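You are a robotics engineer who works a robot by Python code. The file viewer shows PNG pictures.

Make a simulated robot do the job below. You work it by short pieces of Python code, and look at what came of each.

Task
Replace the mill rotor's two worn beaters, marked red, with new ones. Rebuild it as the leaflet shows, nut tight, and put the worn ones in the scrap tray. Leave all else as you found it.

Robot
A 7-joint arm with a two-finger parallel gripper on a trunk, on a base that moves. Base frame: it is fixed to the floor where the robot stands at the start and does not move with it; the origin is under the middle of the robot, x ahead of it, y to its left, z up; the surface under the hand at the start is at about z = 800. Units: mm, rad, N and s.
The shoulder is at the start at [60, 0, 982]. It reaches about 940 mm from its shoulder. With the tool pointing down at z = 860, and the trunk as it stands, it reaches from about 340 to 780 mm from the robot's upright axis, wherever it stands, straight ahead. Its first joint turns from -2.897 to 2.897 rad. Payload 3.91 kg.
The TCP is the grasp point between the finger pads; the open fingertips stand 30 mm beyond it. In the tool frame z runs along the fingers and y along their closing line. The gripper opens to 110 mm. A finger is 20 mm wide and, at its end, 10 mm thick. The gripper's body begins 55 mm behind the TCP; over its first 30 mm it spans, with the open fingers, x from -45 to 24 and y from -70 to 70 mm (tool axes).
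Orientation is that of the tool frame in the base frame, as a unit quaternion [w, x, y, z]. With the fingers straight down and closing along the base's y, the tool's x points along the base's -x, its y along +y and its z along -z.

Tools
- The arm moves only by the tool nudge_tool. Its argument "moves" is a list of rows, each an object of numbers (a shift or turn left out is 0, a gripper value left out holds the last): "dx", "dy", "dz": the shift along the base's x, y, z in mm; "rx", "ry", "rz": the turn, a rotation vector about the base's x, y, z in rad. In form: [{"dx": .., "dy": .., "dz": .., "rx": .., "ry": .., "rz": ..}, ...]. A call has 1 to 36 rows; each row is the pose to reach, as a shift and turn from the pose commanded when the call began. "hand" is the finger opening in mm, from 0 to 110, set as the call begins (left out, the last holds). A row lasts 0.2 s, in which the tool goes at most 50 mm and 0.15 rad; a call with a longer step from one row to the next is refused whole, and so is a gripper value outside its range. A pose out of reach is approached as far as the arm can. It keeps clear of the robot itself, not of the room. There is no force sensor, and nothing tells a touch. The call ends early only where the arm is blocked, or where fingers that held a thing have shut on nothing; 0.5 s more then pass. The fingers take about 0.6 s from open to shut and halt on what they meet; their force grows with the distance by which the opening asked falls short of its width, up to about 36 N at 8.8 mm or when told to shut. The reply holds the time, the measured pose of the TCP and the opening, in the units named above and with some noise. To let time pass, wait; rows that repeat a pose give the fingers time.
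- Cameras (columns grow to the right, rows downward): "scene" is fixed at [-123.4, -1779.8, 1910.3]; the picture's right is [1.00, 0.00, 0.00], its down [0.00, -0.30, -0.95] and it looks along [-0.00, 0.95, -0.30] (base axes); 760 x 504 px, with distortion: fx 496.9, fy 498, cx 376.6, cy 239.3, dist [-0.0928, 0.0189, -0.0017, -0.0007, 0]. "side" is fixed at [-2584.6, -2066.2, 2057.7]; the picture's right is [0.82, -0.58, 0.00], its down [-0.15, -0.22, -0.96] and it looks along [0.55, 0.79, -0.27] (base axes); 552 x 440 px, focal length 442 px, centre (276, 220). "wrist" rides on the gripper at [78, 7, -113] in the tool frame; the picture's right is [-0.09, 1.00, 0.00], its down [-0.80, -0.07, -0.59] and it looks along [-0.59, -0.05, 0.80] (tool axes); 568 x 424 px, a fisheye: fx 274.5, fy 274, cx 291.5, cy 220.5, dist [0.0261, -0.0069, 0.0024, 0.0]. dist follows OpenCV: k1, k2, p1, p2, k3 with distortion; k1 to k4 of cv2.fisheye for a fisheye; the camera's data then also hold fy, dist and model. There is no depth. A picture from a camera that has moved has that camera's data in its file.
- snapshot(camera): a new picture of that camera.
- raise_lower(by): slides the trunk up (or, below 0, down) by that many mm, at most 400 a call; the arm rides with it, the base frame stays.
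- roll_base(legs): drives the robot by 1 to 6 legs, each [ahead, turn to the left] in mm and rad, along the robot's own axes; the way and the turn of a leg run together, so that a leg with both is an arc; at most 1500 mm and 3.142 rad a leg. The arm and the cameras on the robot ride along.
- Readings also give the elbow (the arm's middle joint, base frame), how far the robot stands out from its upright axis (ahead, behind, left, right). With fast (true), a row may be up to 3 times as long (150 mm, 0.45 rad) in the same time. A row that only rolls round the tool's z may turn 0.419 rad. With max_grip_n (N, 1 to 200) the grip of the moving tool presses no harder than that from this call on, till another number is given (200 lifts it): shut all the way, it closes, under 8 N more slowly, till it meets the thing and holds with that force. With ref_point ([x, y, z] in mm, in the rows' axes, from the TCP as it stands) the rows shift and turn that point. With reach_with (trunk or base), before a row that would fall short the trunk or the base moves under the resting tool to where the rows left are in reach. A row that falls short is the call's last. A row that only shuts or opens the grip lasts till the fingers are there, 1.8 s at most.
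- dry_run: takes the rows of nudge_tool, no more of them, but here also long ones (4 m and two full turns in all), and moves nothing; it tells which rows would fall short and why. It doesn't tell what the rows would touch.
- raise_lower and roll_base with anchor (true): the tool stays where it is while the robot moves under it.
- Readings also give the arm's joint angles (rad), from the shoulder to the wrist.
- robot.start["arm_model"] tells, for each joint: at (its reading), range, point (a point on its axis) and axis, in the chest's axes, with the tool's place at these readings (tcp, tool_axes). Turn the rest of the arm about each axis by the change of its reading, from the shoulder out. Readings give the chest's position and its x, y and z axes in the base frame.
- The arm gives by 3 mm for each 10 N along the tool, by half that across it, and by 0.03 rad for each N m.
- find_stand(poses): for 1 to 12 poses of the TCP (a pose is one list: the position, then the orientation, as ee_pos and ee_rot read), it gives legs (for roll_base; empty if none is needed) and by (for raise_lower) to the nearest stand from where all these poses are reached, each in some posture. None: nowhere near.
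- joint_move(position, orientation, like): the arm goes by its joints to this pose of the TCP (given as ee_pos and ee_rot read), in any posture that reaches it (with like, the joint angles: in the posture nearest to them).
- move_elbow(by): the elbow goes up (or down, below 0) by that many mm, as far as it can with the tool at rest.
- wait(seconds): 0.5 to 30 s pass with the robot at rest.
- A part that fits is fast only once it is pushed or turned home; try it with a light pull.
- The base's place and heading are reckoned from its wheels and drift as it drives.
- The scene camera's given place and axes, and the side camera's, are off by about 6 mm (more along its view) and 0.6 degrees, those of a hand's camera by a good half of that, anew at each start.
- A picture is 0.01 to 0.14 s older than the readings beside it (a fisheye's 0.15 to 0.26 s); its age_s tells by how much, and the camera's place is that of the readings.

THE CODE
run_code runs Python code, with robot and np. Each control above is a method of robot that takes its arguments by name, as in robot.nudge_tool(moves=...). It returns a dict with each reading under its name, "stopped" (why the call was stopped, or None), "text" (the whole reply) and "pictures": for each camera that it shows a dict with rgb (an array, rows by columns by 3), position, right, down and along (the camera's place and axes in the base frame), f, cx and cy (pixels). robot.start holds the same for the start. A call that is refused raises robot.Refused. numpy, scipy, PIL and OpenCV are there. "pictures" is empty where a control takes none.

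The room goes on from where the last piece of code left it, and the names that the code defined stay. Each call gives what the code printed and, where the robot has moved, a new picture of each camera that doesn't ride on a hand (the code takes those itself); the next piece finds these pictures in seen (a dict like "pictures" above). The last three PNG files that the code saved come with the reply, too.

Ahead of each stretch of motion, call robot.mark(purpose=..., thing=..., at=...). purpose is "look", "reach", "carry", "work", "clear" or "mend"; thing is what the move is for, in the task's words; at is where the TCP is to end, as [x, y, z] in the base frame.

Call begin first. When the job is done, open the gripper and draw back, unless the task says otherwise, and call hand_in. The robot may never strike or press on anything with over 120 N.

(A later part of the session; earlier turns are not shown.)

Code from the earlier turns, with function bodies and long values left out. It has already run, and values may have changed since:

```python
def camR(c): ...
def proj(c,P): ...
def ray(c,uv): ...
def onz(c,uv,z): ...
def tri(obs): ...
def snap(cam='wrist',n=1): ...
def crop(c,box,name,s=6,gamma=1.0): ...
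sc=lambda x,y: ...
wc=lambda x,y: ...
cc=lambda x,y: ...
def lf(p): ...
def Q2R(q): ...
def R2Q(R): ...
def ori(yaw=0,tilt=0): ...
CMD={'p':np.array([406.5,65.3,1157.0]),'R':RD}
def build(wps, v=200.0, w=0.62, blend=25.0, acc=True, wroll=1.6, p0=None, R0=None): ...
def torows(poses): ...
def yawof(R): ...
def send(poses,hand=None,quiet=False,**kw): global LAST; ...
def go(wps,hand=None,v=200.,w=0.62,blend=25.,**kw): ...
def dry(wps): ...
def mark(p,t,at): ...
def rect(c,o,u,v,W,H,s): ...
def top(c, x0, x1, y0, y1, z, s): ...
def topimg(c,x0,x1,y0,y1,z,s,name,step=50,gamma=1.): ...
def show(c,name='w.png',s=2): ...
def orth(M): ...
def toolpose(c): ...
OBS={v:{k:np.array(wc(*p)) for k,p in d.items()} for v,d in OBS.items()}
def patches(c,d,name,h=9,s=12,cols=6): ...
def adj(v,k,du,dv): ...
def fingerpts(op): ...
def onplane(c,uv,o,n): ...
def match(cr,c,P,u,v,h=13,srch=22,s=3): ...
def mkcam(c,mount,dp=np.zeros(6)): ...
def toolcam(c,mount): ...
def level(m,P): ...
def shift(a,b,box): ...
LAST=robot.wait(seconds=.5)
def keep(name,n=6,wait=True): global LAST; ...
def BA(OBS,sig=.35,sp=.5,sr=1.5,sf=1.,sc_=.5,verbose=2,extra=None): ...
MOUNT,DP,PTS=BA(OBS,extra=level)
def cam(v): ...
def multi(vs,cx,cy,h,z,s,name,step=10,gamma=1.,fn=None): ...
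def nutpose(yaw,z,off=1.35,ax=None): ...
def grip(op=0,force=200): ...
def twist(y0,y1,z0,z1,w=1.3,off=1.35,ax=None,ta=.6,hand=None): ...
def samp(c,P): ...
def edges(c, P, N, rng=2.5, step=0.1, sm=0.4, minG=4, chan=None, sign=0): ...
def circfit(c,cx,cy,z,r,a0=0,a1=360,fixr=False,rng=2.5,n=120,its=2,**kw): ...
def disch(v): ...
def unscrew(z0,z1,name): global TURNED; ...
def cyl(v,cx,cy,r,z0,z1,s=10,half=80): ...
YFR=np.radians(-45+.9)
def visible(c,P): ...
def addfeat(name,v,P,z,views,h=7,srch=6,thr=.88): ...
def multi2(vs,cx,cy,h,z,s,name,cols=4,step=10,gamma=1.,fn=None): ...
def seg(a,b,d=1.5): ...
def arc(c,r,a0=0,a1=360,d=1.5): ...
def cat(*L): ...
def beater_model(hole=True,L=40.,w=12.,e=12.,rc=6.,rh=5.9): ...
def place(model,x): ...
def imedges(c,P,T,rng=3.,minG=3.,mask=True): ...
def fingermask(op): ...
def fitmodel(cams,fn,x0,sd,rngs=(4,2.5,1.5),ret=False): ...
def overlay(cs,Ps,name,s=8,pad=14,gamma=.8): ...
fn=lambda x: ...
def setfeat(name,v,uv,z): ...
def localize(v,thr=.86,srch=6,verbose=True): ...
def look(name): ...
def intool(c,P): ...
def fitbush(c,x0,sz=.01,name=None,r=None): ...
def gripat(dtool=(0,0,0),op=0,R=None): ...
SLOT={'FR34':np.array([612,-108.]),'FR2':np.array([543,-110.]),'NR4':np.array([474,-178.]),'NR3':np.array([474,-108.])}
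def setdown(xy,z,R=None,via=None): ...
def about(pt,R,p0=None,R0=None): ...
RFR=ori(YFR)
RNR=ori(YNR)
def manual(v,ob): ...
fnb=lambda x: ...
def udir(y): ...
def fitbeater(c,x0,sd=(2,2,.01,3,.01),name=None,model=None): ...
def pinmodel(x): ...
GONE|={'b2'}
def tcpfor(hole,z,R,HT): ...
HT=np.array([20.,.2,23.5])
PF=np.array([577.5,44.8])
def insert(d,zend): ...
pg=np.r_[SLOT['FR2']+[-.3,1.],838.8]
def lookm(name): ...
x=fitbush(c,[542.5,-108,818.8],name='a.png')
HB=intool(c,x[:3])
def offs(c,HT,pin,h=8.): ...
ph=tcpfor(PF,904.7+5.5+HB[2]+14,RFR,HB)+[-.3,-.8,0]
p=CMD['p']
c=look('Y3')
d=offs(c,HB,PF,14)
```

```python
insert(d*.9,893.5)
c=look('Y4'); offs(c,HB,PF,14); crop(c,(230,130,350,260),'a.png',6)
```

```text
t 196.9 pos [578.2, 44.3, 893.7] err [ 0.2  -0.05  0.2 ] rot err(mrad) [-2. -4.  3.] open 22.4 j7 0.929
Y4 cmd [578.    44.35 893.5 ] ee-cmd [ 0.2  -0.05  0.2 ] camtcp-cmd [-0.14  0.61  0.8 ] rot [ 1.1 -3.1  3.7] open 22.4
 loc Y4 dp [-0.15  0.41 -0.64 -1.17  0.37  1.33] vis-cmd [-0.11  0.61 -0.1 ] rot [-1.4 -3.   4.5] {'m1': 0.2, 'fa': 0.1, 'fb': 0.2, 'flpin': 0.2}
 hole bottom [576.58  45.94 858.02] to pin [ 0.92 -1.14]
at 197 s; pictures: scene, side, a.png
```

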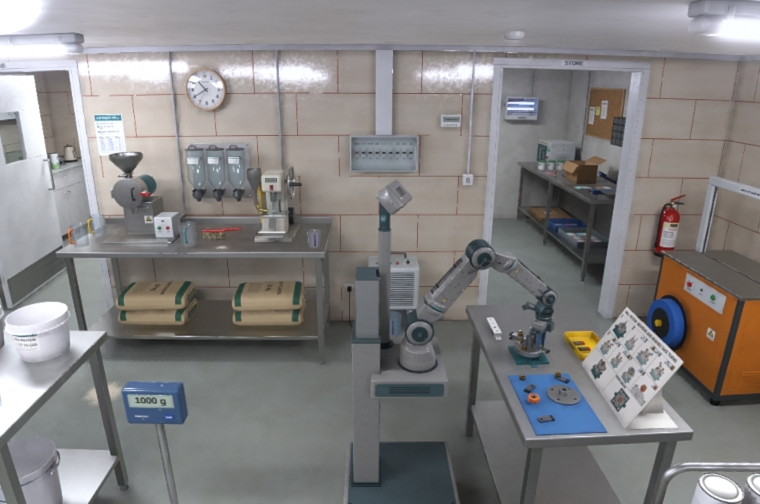

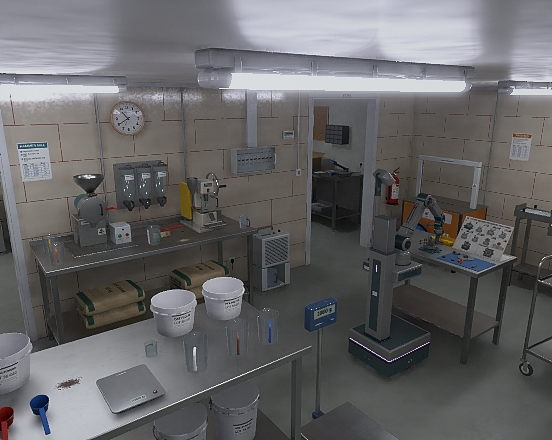

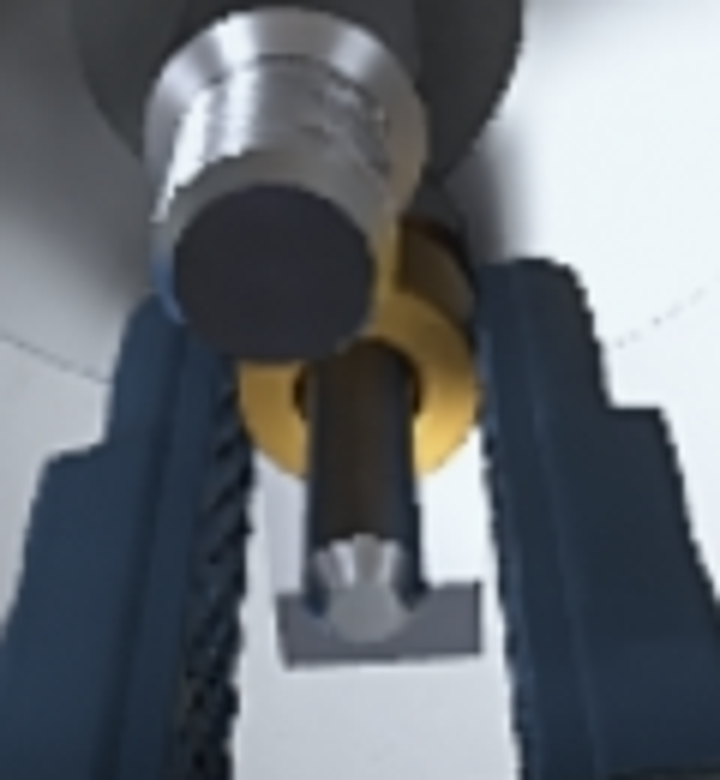

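```python
mark('clear','lower bush of the far right pin',CMD['p']+[0,0,55])
grip(38)
H1=np.array([462.4,-364.]); Y1_=np.radians(10.2); R1_=ori(Y1_); pg=np.r_[H1,836.6]+udir(Y1_)*20
mark('reach','second new beater',pg)
p=CMD['p']
go([(p+[0,0,58],None,120),([555,-60,950],ori(-.5)),(pg+[3,15,50],R1_),(pg+[0,0,22],R1_,110),(pg,R1_,55)],v=190,blend=14)
c=lookm('Z1'); show(c,'a.png'); x=fitbeater(c,[*H1,812.8,10.2,0],name='c.png')
```

```text
t 197.9 pos [578.2, 44.5, 893.6] err [0.2  0.15 0.1 ] rot err(mrad) [-2. -4.  5.] open 37.8 j7 0.929
t 202.0 pos [482.1, -360.9, 836.7] err [ 0.02 -0.44  0.1 ] rot err(mrad) [ 2.  2. -2.] open 37.8 j7 -0.752
Z1 cmd [ 482.08 -360.46  836.6 ] ee-cmd [ 0.02 -0.24  0.3 ] camtcp-cmd [-0.1   0.06  0.11] rot [ 4.7  2.9 -1.1] open 37.8
 beater [ 462.51 -362.79  812.8    10.27   -0.  ] (72, 97) hole in tool [19.58  1.24 24.05] yaw in tool deg 0.15
at 203 s; pictures: scene, side, a.png, c.png
```

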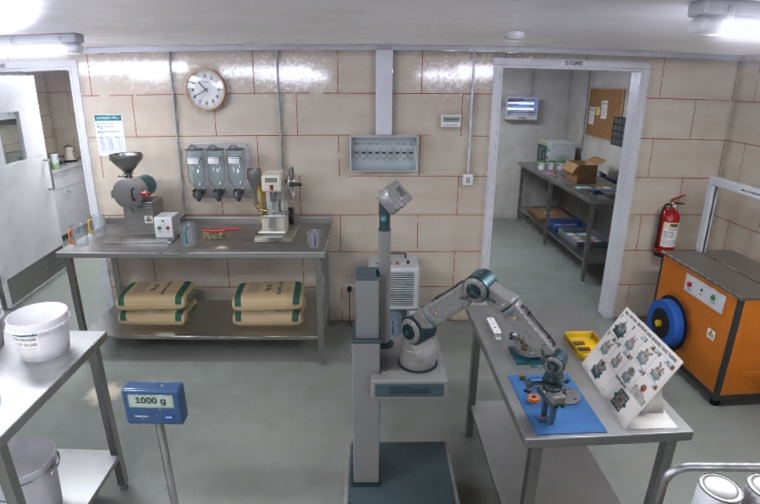

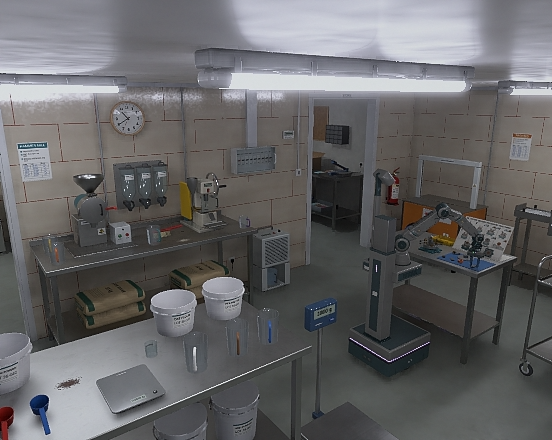

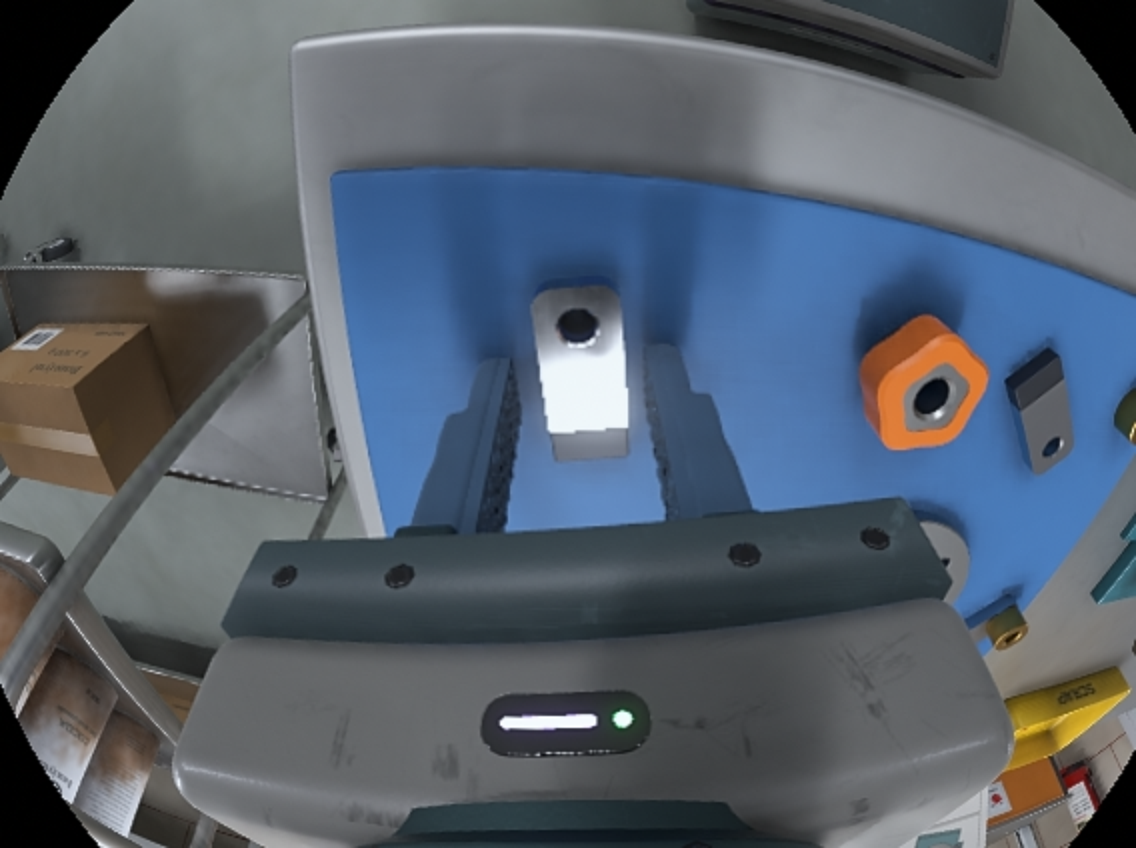

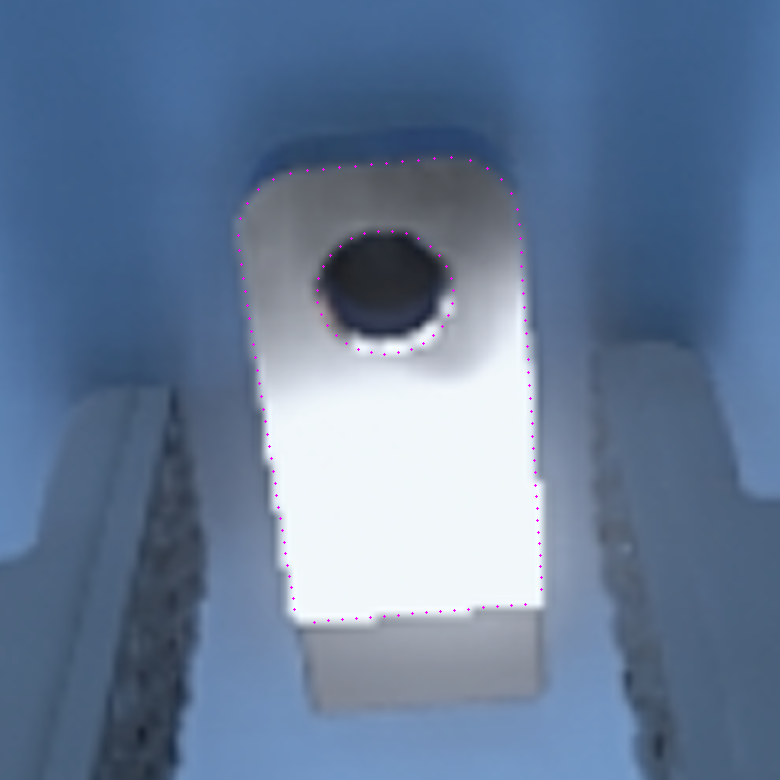

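```python
GONE|={'b1'}
P_,e=tri([(cam('U1'),OBS['U1']['upc']),(cam('V1'),OBS['V1']['upc']),(cam('W1'),OBS['W1']['upc']),(cam('S4'),wc(990,273)),(cam('R8'),wc(876,104))]); print(P_,e)
PTS['upc']=onz(cam('U1'),OBS['U1']['upc'],P_[2])
gripat((0,1.1,.3))
assert 22<LAST['opening']<24
c=lookm('Z2'); x=fitbeater(c,[462.5,-363,812.8,10.2,0]); HT=intool(c,x[:3])
PN=np.array([512.,44.2])
mark('carry','second new beater',tcpfor(PN,896,RNR,HT))
ph=tcpfor(PN,941.7,RNR,HT)+[-.6,-.2,0]
p=CMD['p']
go([(p+[0,0,40],None,110),([490,-200,930],ori(-1.)),([494,-20,965],ori(-2.15)),(ph+[0,0,22],RNR),(ph,RNR,60)],v=190,w=.68,blend=16)
c=look('Z3'); x=fitbeater(c,[*PN,c['tp'][2]-HT[2],226,0]); HT=intool(c,x[:3]); d=offs(c,HT,PN); crop(c,(245,110,335,220),'a.png',8,gamma=.7)
```

```text
[614.65   9.11 809.05] [array([-0.18,  0.33]), array([-0.48, -0.31]), array([-0.5 ,  0.14]), array([0.63, 0.81]), array([-0.19,  0.86])]
t 203.1 pos [482.5, -360.3, 836.7] err [ 0.61 -0.92  0.4 ] rot err(mrad) [ 2.  2. -2.] open 23.5 j7 -0.75
Z2 cmd [ 481.89 -359.38  836.3 ] ee-cmd [ 0.61 -0.82  0.4 ] camtcp-cmd [-0.31 -1.7  -0.61] rot [ 4.1  3.1 -3.9] open 23.5
 beater [ 462.39 -364.01  812.8     9.95   -0.  ] (50, 53) hole in tool [19.91  0.05 23.45] yaw in tool deg -0.09
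t 209.0 pos [498.7, 28.9, 942.1] err [ 1.19 -0.84  0.4 ] rot err(mrad) [-1.  2.  0.] open 23.5 j7 2.367
Z3 cmd [497.51  29.74 941.7 ] ee-cmd [ 1.19 -0.94  0.5 ] camtcp-cmd [ 2.31 -0.27  0.73] rot [-2.9 -0.3 -1.4] open 23.5
 loc Z3 dp [ 0.56  0.25 -0.22 -0.2   0.24 -0.23] vis-cmd [ 2.26 -0.32  0.4 ] rot [-2.1  1.  -0.9] {'Lfin': 0.1, 'm2': 0.2, 'r1': 0.2, 'rs': 0.0, 'una': 0.1, 'unb': 0.3}
 beater [513.68  43.7  918.65 225.98  -0.  ] (48, 49) hole in tool [19.99  0.02 23.41] yaw in tool deg 0.13
 hole bottom [513.68  43.68 910.65] to pin [-1.68  0.52]
at 210 s; pictures: scene, side, a.png
```

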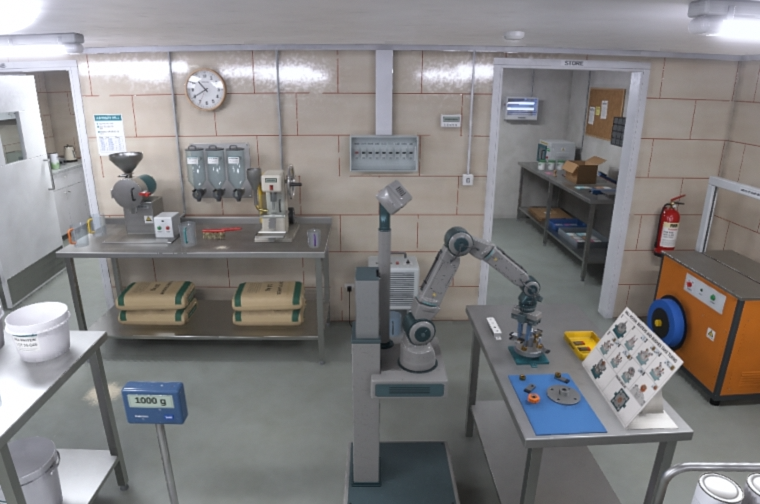

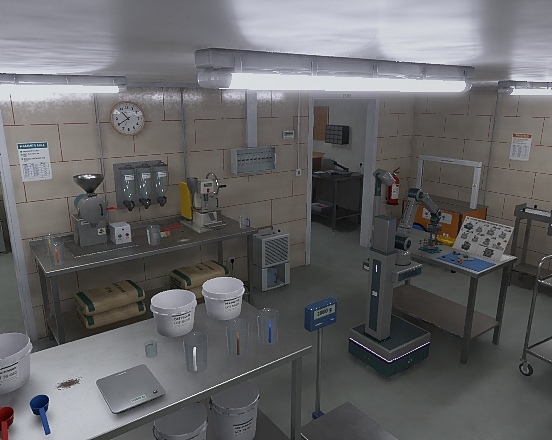

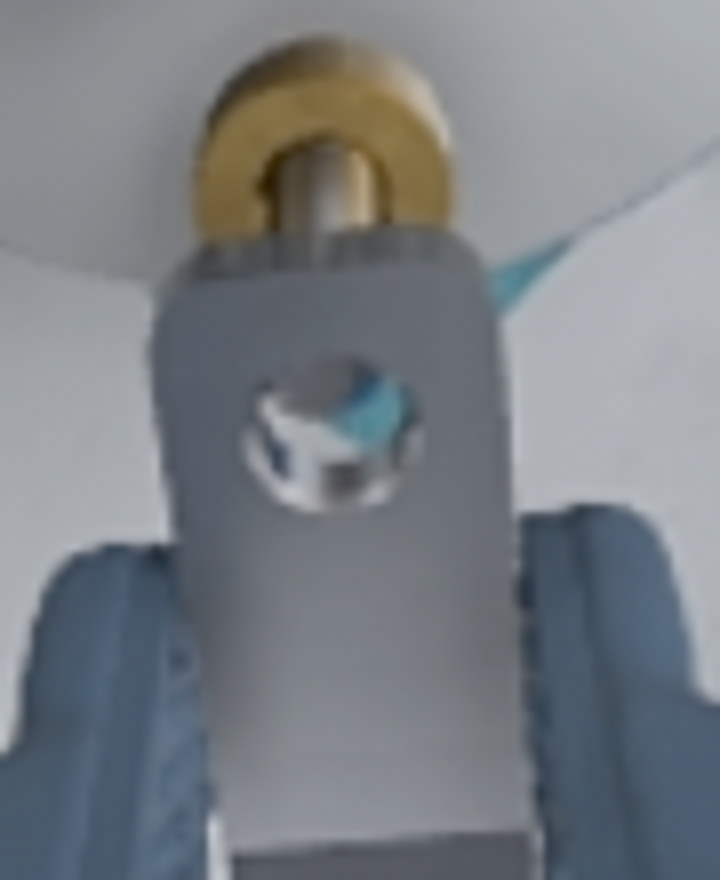

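```python
insert(d*.9,895.5)
c=look('Z4'); offs(c,HT,PN); show(c,'a.png')
```

```text
t 211.5 pos [496.7, 29.4, 896.2] err [ 0.7 -0.8  0.7] rot err(mrad) [-2. -1.  0.] open 23.5 j7 2.356
Z4 cmd [496.   30.2 895.5] ee-cmd [ 0.6 -0.8  0.6] camtcp-cmd [ 1.89  0.15 -0.19] rot [-1.1 -2.4 -2.7] open 23.5
 loc Z4 dp [ 0.42  0.77  0.61  0.02 -0.11 -0.36] vis-cmd [1.63 0.41 0.85] rot [-1.4 -1.7 -2.6] {'m2': 0.2, 'rs': 0.2, 'bs2': 0.1, 'una': 0.1, 'unb': 0.3}
 hole bottom [511.65  44.87 864.95] to pin [ 0.35 -0.67]
at 212 s; pictures: scene, side, a.png
```

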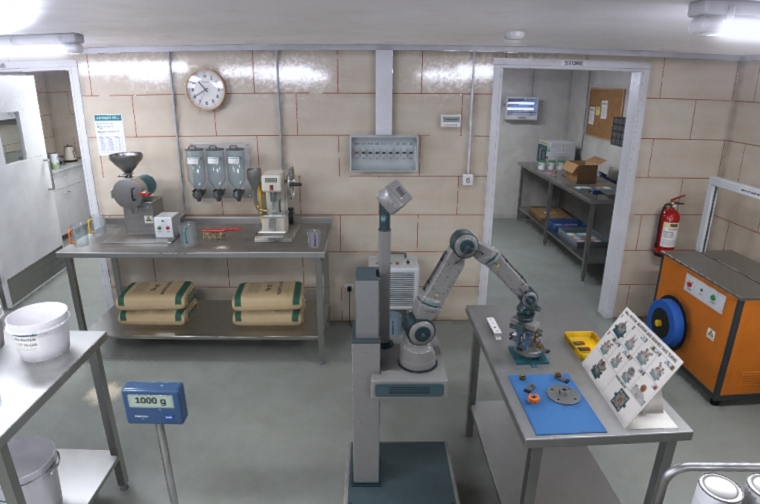

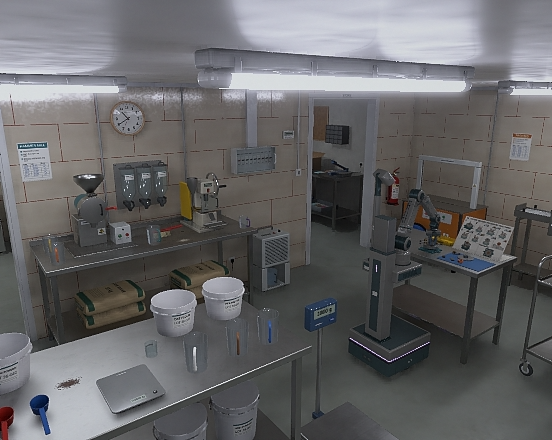

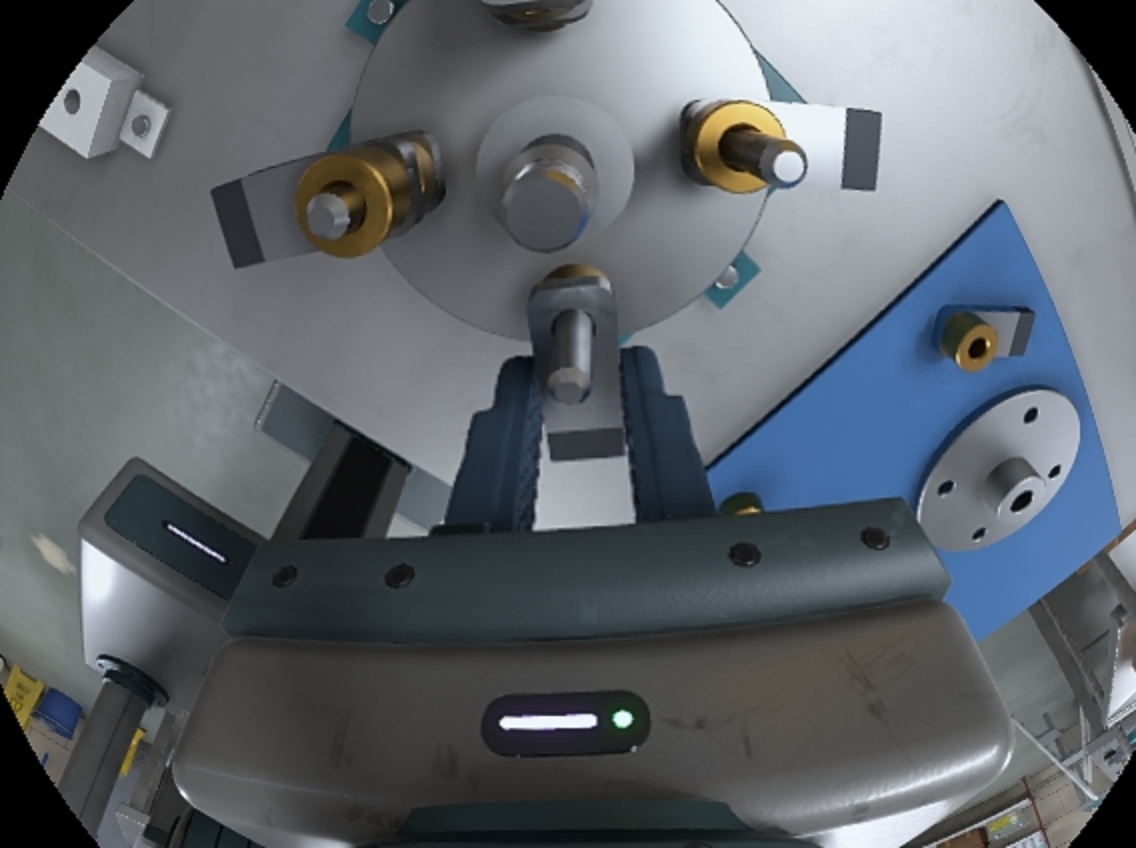

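```python
x=fitbush(cam('X3'),[466,-107,818.8]); x=fitbush(cam('V3'),[466,-107,818.8])
print('FR pin top',onz(cam('Z4'),wc(790,165),904.7))
mark('clear','second new beater',CMD['p']+[0,0,45])
grip(38)
pg=np.r_[x[:2]+[-.5,0],838.5]
mark('reach','upper bush of the near right pin',pg)
p=CMD['p']
go([(p+[-1,-1,46],None,120),([480,-55,925],None),(pg+[0,0,35],None),(pg,None,70)],v=170,blend=12)
c=lookm('AA1'); x=fitbush(c,[*x[:2],818.8],name='a.png')
```

```text
bush [ 467.9  -105.53  818.8    11.79] (78, 78) in tool [  -6.19 -184.73  156.11]
 bush [ 466.79 -106.8   818.8    11.44] (42, 50) in tool [-0.67  0.19 20.34]
FR pin top [577.57  45.76 904.7 ]
t 212.6 pos [496.2, 30.5, 895.5] err [0.2 0.3 0. ] rot err(mrad) [-2. -1.  0.] open 38.2 j7 2.356
t 215.2 pos [467.5, -107.8, 838.3] err [ 1.21 -1.   -0.2 ] rot err(mrad) [0. 0. 0.] open 38.2 j7 1.976
AA1 cmd [ 466.29 -106.8   838.5 ] ee-cmd [ 1.41 -0.9   0.  ] camtcp-cmd [ 0.7  -1.52 -0.17] rot [-3.3 -2.4 -0.6] open 38.2
 bush [ 466.83 -106.97  818.8    11.53] (66, 78) in tool [ 0.41 -1.1  19.62]
at 216 s; pictures: scene, side, a.png
```

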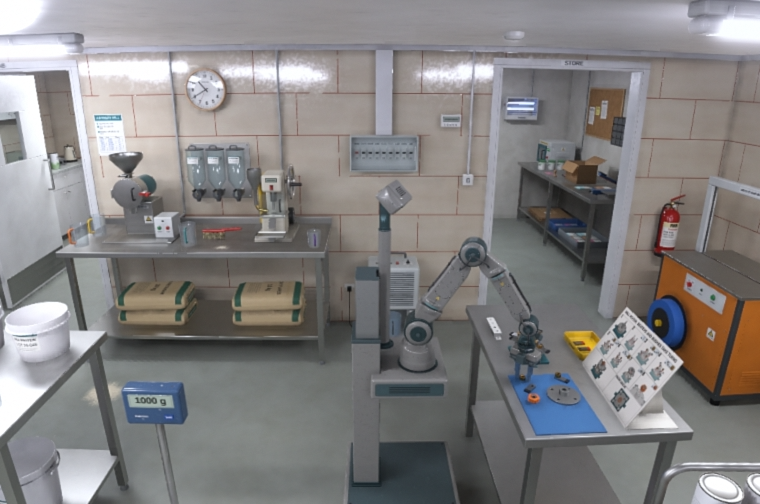

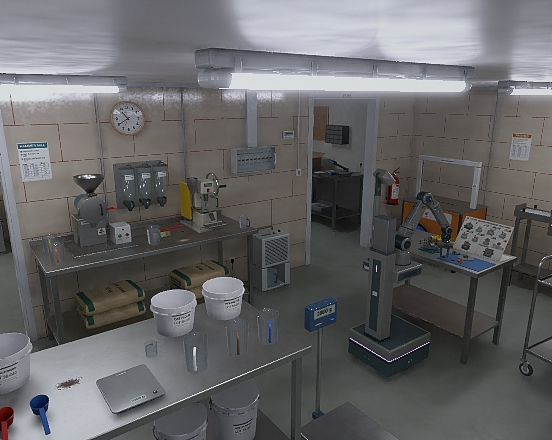

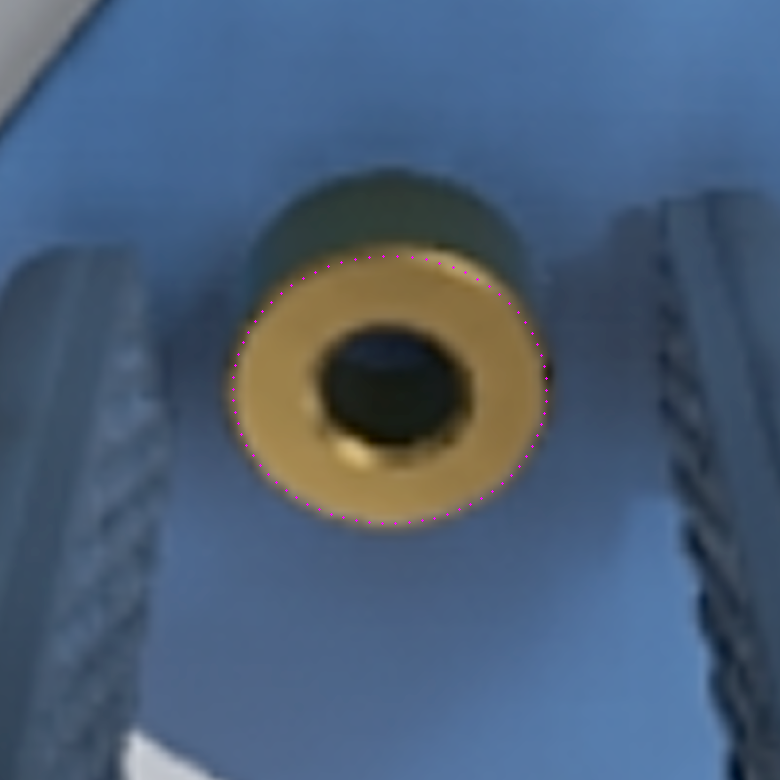

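```python
gripat((.3,-1,0))
assert 22<LAST['opening']<24
c=lookm('AA2'); x=fitbush(c,[*x[:2],818.8],name='a.png'); HB=intool(c,x[:3])
PN=np.array([511.5,43.7])
mark('carry','upper bush of the near right pin',tcpfor(PN,906.5,RNR,HB))
ph=tcpfor(PN,904.7+5.5+HB[2]+14,RNR,HB)+[-1.1,-.2,0]
p=CMD['p']
go([(p+[0,0,30],None,110),([490,-45,955],None),(ph+[0,0,22],None),(ph,None,60)],v=170,blend=16)
c=look('AA3'); d=offs(c,HB,PN,14); crop(c,(245,120,335,230),'b.png',8,gamma=.7)
```

```text
t 216.4 pos [467.1, -107.2, 838.6] err [ 1.32 -1.31  0.1 ] rot err(mrad) [-2. -1.  0.] open 22.6 j7 1.979
AA2 cmd [ 465.78 -105.89  838.5 ] ee-cmd [ 1.42 -1.41  0.1 ] camtcp-cmd [ 1.47 -1.31 -0.15] rot [-3.  -3.5 -2.1] open 22.6
 bush [ 467.24 -107.47  818.8    11.83] (43, 47) in tool [-0.11  0.14 19.7 ]
t 219.4 pos [511.1, 44.7, 942.9] err [ 0.72  1.03 -1.  ] rot err(mrad) [-2. -1. -2.] open 22.6 j7 2.398
AA3 cmd [510.38  43.67 943.9 ] ee-cmd [-0.48  0.13 -1.5 ] camtcp-cmd [ 1.47 -1.12 -0.94] rot [-3.5 -3.8 -0.7] open 22.6
 loc AA3 dp [ 1.12  0.8   0.64  0.16 -0.48 -0.31] vis-cmd [ 1.54  0.34 -0.56] rot [-2.5 -2.7 -0.6] {'Lfin': 0.3, 'bs': 0.7, 'm2': 0.3, 'r1': 0.1, 'r2': 0.2, 'rs': 0.2, 'bs2': 0.5, 'flpin': 0.3, 'ubs': 1.3, 'una': 0.4, 'unb': 0.4}
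 hole bottom [512.04  43.75 909.64] to pin [-0.54 -0.05]
at 220 s; pictures: scene, side, a.png, b.png
```

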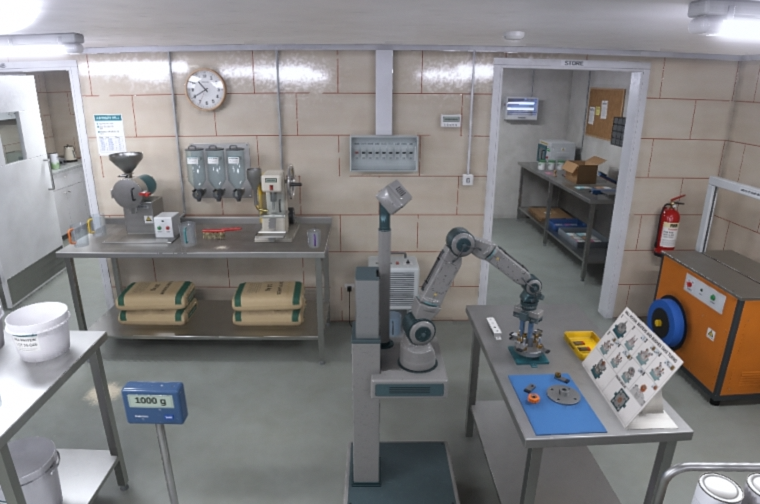

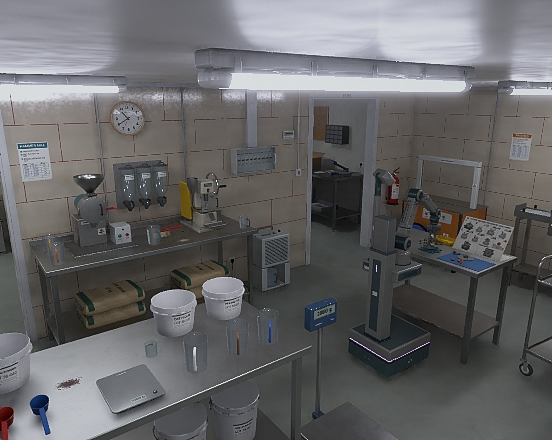

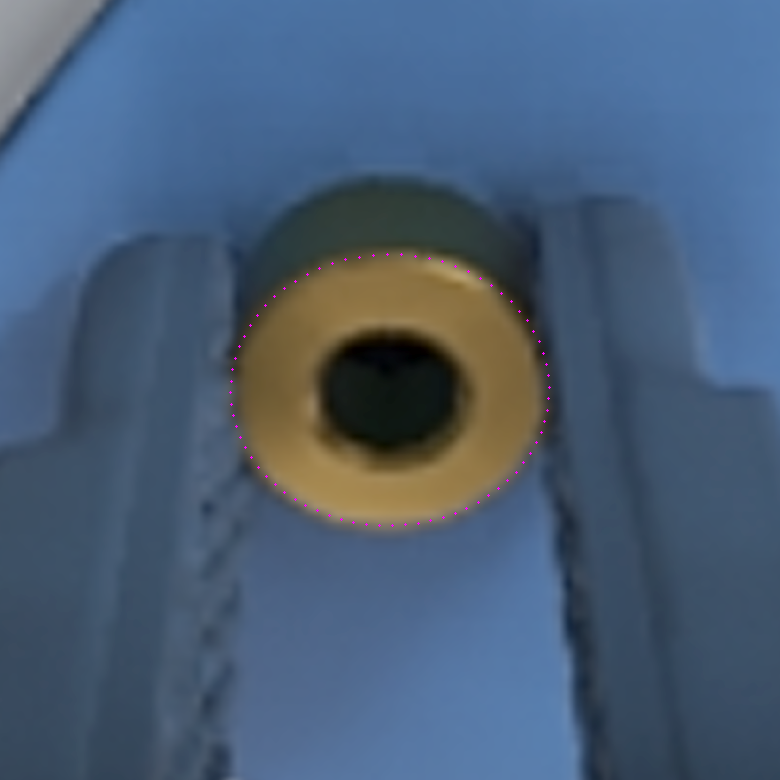

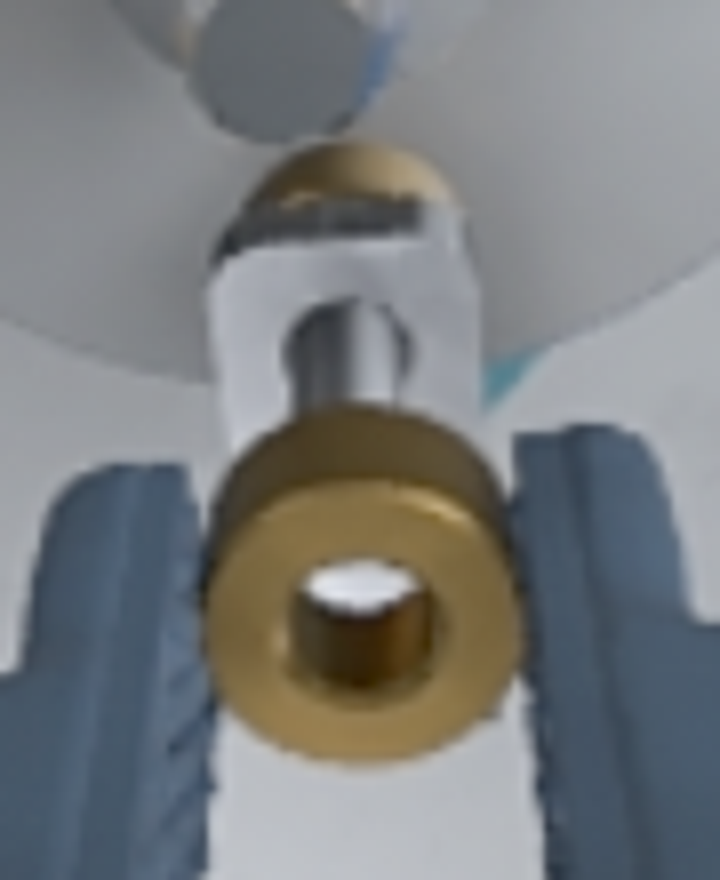

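```python
insert(d*.9,906.5)
c=look('AA4'); offs(c,HB,PN,14); crop(c,(230,130,350,260),'a.png',6)
assert abs(c['tp'][2]-906.5)<2.5
mark('clear','upper bush of the near right pin',CMD['p']+[0,0,45])
grip(38)
x=fitbush(cam('R10'),[611.5,-105.5,826.8])
pg=np.r_[x[:2],837.]+udir(YFR)*3+[-.6,-.5,0]
mark('reach','beater and bush of the far right pin',pg)
p=CMD['p']
go([(p+[0,0,46],None,120),([520,-20,955],ori(-2.05)),(pg+[-6,4,62],ori(YFR-.08)),(pg+[0,0,36],RFR),(pg,RFR,70)],v=170,w=.68,blend=12)
c=lookm('AB1'); x=fitbush(c,[*x[:2],826.8],name='b.png'); xb=fitbeater(c,[*x[:2],812.8,-44.1,0],name='c.png')
```

```text
t 221.9 pos [511.2, 42.8, 905.8] err [ 1.31 -0.83 -0.7 ] rot err(mrad) [-1. -3.  0.] open 22.6 j7 2.386
AA4 cmd [509.89  43.63 906.5 ] ee-cmd [ 1.21 -0.73 -0.7 ] camtcp-cmd [ 1.9  -0.29  0.24] rot [-4.3 -4.7 -1.9] open 22.6
 loc AA4 dp [-0.3   0.16  0.14  0.96  0.16  0.09] vis-cmd [ 1.19 -0.25 -0.1 ] rot [-1.7 -3.5 -1.8] {'bs': 1.0, 'm2': 0.0, 'r1': 0.2, 'rs': 0.4, 'ubs': 0.9, 'una': 0.4, 'unb': 0.8}
 hole bottom [511.23  43.14 872.7 ] to pin [0.27 0.56]
t 223.0 pos [511.0, 42.9, 905.5] err [ 1.11 -0.73 -1.  ] rot err(mrad) [-1. -3. -2.] open 37.7 j7 2.388
 bush [ 610.29 -105.36  826.8    11.75] (56, 78) in tool [ 2.2  -0.79 11.23]
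t 227.0 pos [611.4, -107.4, 835.6] err [-0.45  0.55 -1.4 ] rot err(mrad) [3. 1. 3.] open 37.7 j7 0.66
AB1 cmd [ 611.85 -107.95  837.  ] ee-cmd [-0.65  0.75 -0.9 ] camtcp-cmd [-0.62 -0.04  0.77] rot [3.7 0.2 2.8] open 37.7
 bush [ 609.36 -104.03  826.8    11.9 ] (63, 78) in tool [ 3.78  1.3  10.15]
 beater [ 609.75 -104.49  812.8   -44.61    0.  ] (78, 91) hole in tool [ 3.15  1.21 24.15] yaw in tool deg -0.67
at 227 s; pictures: scene, side, a.png, b.png, c.png
```

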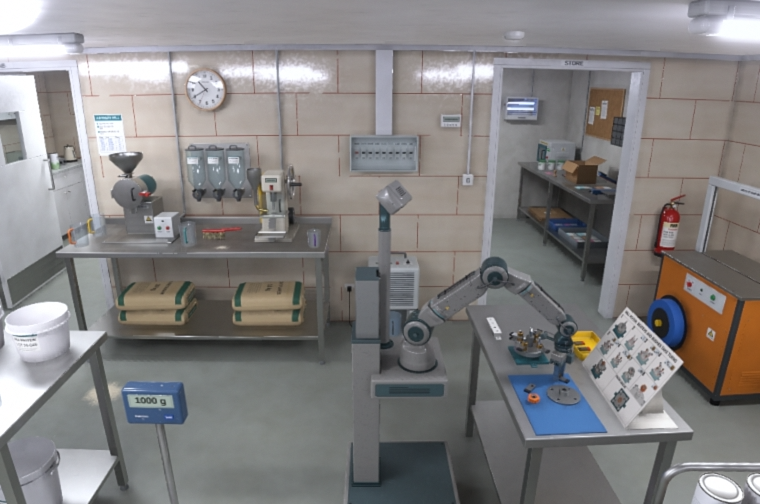

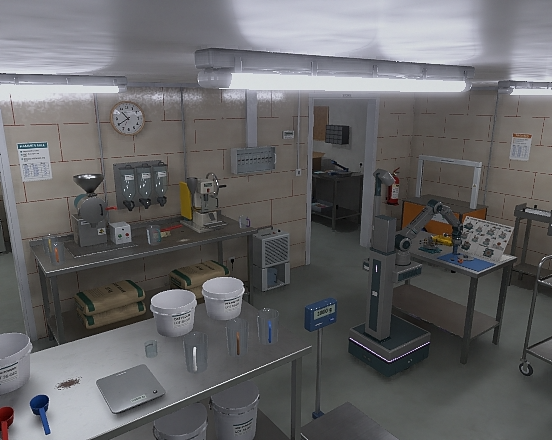

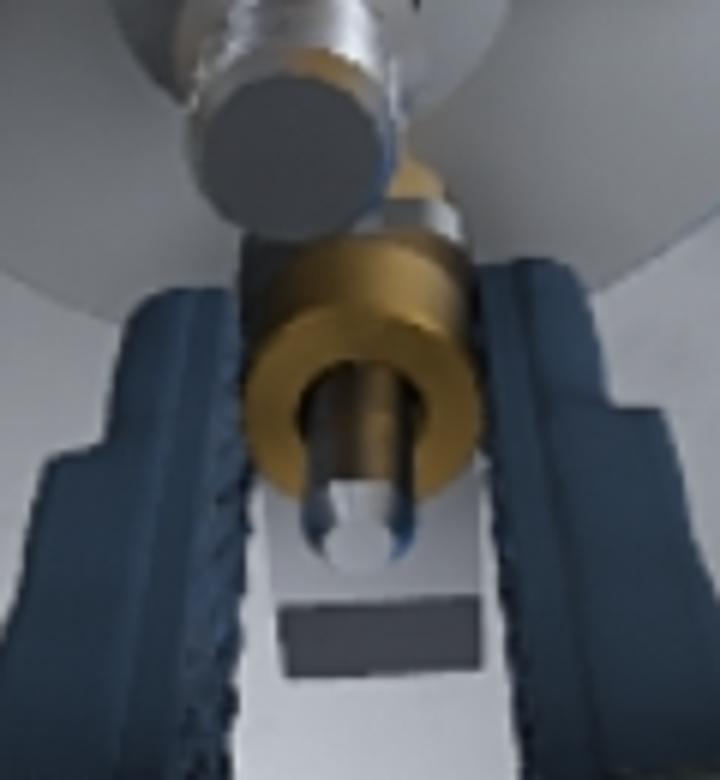

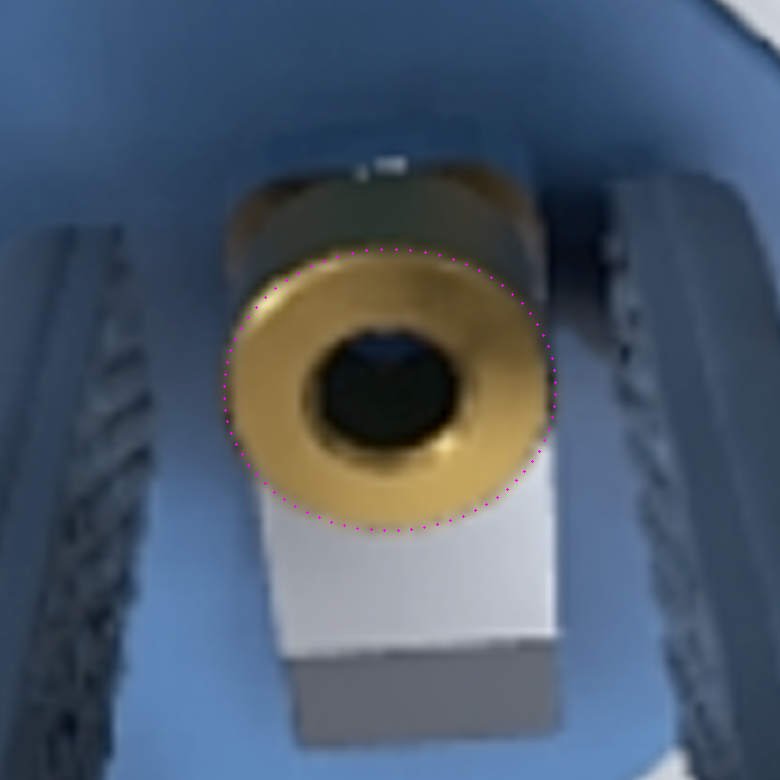

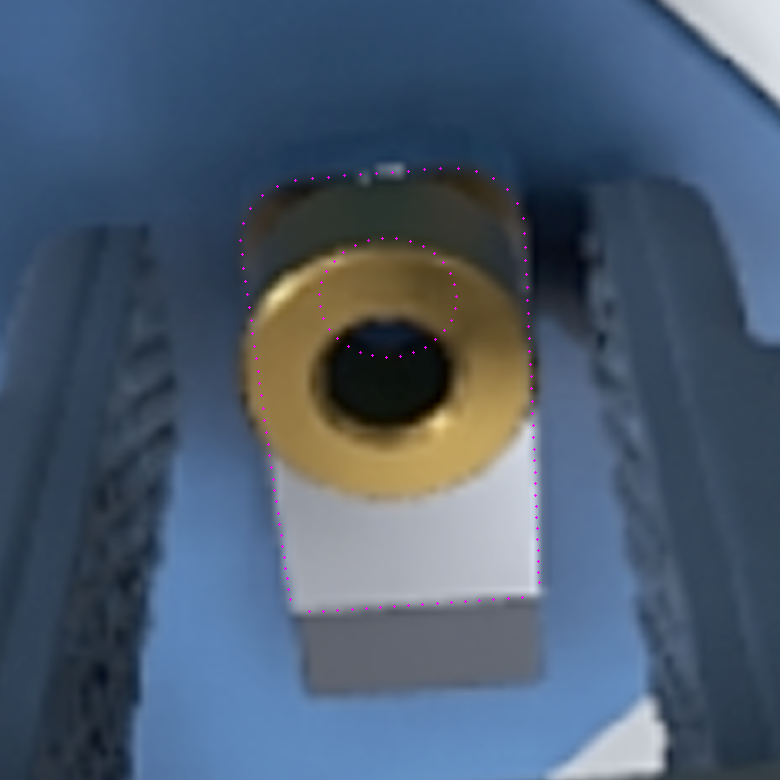

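```python
gripat((0,1.2,0))
assert 22<LAST['opening']<24
c=lookm('AB2'); x=fitbush(c,[*x[:2],826.8]); xb=fitbeater(c,[*xb[:2],812.8,-44.1,0],name='c.png'); HT=intool(c,xb[:3]); HT[:2]=(HT[:2]*2+intool(c,x[:3])[:2])/3
PF=np.array([577.4,45.2])
mark('carry','beater and bush of the far right pin',tcpfor(PF,904.5,RFR,HT))
ph=tcpfor(PF,904.7+5.5+HT[2]+8,RFR,HT)+[-.2,-.2,0]
p=CMD['p']
go([(p+[0,0,30],None,100),([595,-45,953],None),(ph+[0,0,22],None),(ph,None,60)],v=160,blend=16)
c=look('AB3'); d=offs(c,HT,PF); crop(c,(245,130,335,250),'b.png',7,gamma=.7)
```

```text
t 228.0 pos [612.5, -107.1, 836.8] err [-0.18 -0.01 -0.2 ] rot err(mrad) [ 2. -1.  3.] open 23.4 j7 0.663
AB2 cmd [ 612.68 -107.09  837.  ] ee-cmd [-0.08 -0.01 -0.2 ] camtcp-cmd [ 0.35 -0.78  0.41] rot [ 2.  -0.6  2.9] open 23.6
 bush [ 610.26 -104.93  826.8    11.97] (44, 44) in tool [ 3.61  0.05 10.31]
 beater [ 610.56 -105.5   812.8   -43.31    0.  ] (38, 39) hole in tool [ 2.99 -0.17 24.31] yaw in tool deg 0.63
t 231.2 pos [579.7, 43.3, 941.5] err [ 0.14  0.45 -1.01] rot err(mrad) [3. 1. 3.] open 23.6 j7 0.935
AB3 cmd [579.56  42.85 942.51] ee-cmd [ 0.04  0.25 -0.81] camtcp-cmd [ 0.19 -1.23 -0.63] rot [4.7 0.8 2.6] open 23.6
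 loc AB3 dp [0.09 0.56 0.06 1.1  0.47 1.35] vis-cmd [ 0.2   0.01 -0.63] rot [4.8 1.4 4. ] {'bs': 0.7, 'm1': 0.1, 'fa': 0.2, 'fb': 0.1, 'bs2': 0.5, 'flpin': 0.1}
 hole bottom [577.34  45.16 909.58] to pin [0.06 0.04]
at 232 s; pictures: scene, side, c.png, b.png
```

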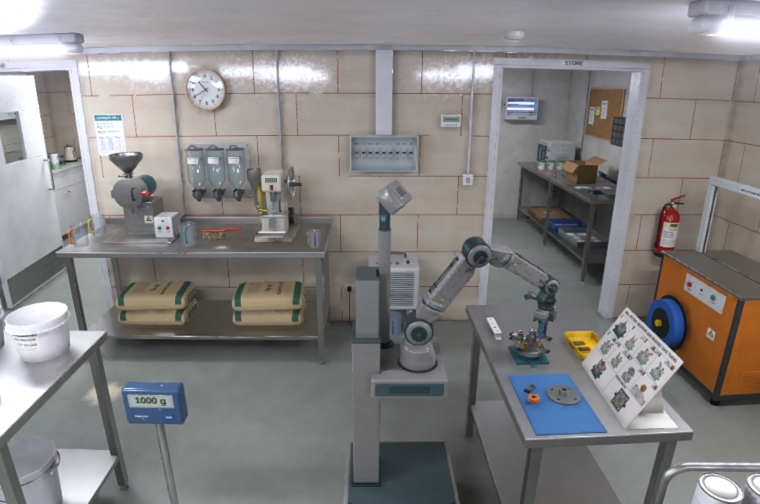

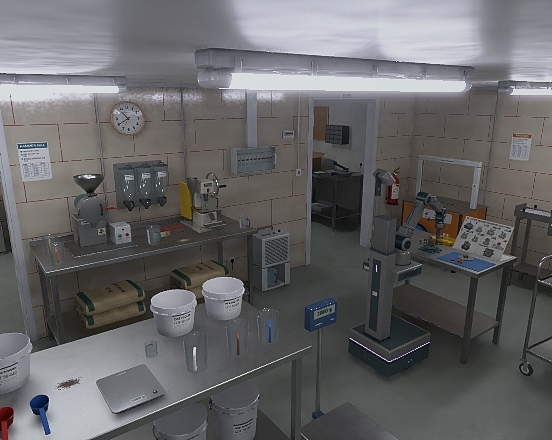

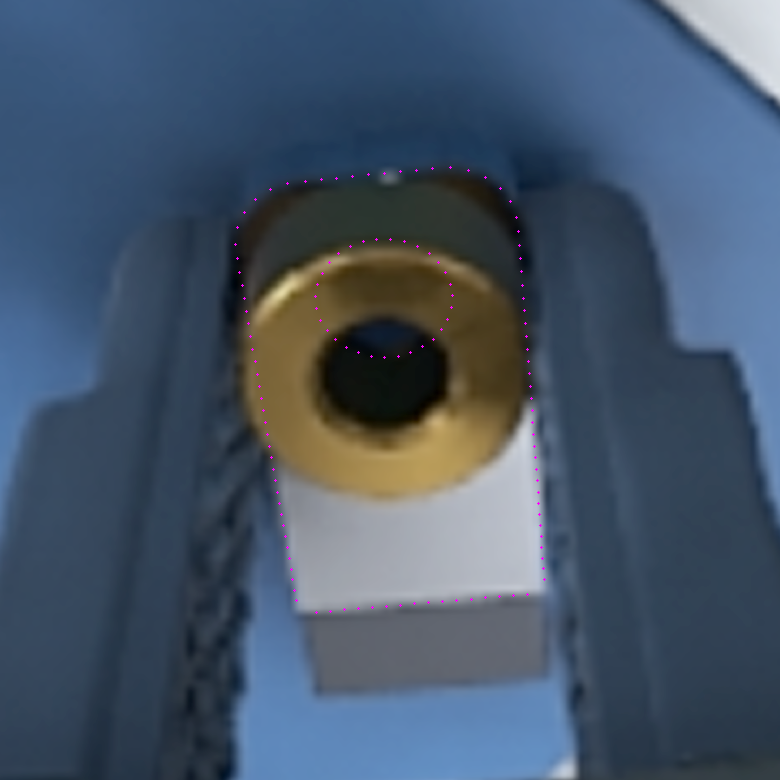

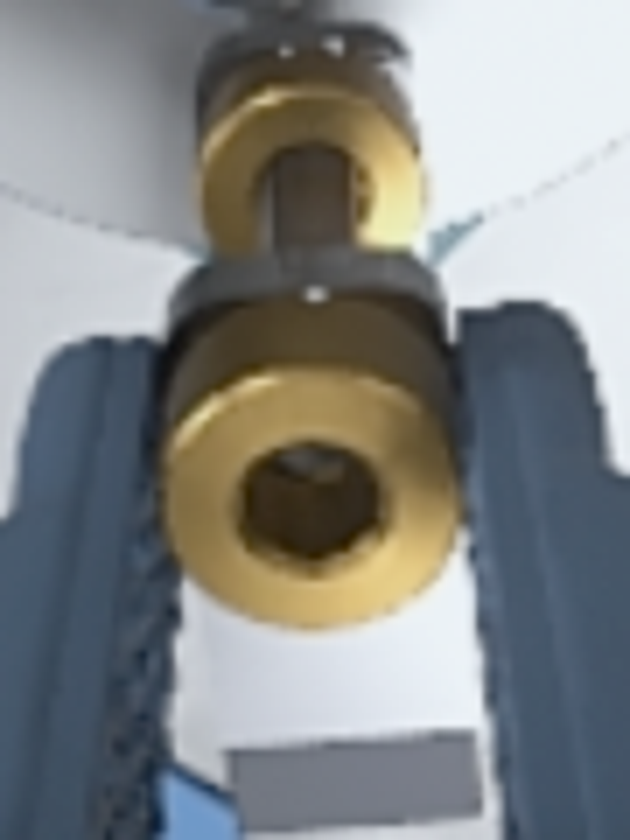

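```python
p=CMD['p'].copy()
go([(p+[0,0,-22],None,22),(np.r_[p[:2],909],None,40),(np.r_[p[:2],905],None,25)],blend=1.5)
c=look('AB4'); offs(c,HT,PF); show(c,'a.png')
```

```text
t 233.7 pos [580.3, 43.0, 906.1] err [0.74 0.15 1.1 ] rot err(mrad) [3. 1. 3.] open 23.6 j7 0.942
AB4 cmd [579.56  42.85 905.  ] ee-cmd [ 0.64 -0.15  1.  ] camtcp-cmd [ 0.29 -0.48  0.16] rot [6.1 1.6 2.4] open 23.6
 loc AB4 dp [-0.68  0.02 -0.31 -0.41 -0.22  1.79] vis-cmd [-0.18 -0.34  0.31] rot [4.9 0.7 4.4] {'m1': 0.2, 'fa': 0.1, 'fb': 0.2, 'flpin': 0.0}
 hole bottom [576.98  44.81 873.01] to pin [0.42 0.39]
at 234 s; pictures: scene, side, a.png
```

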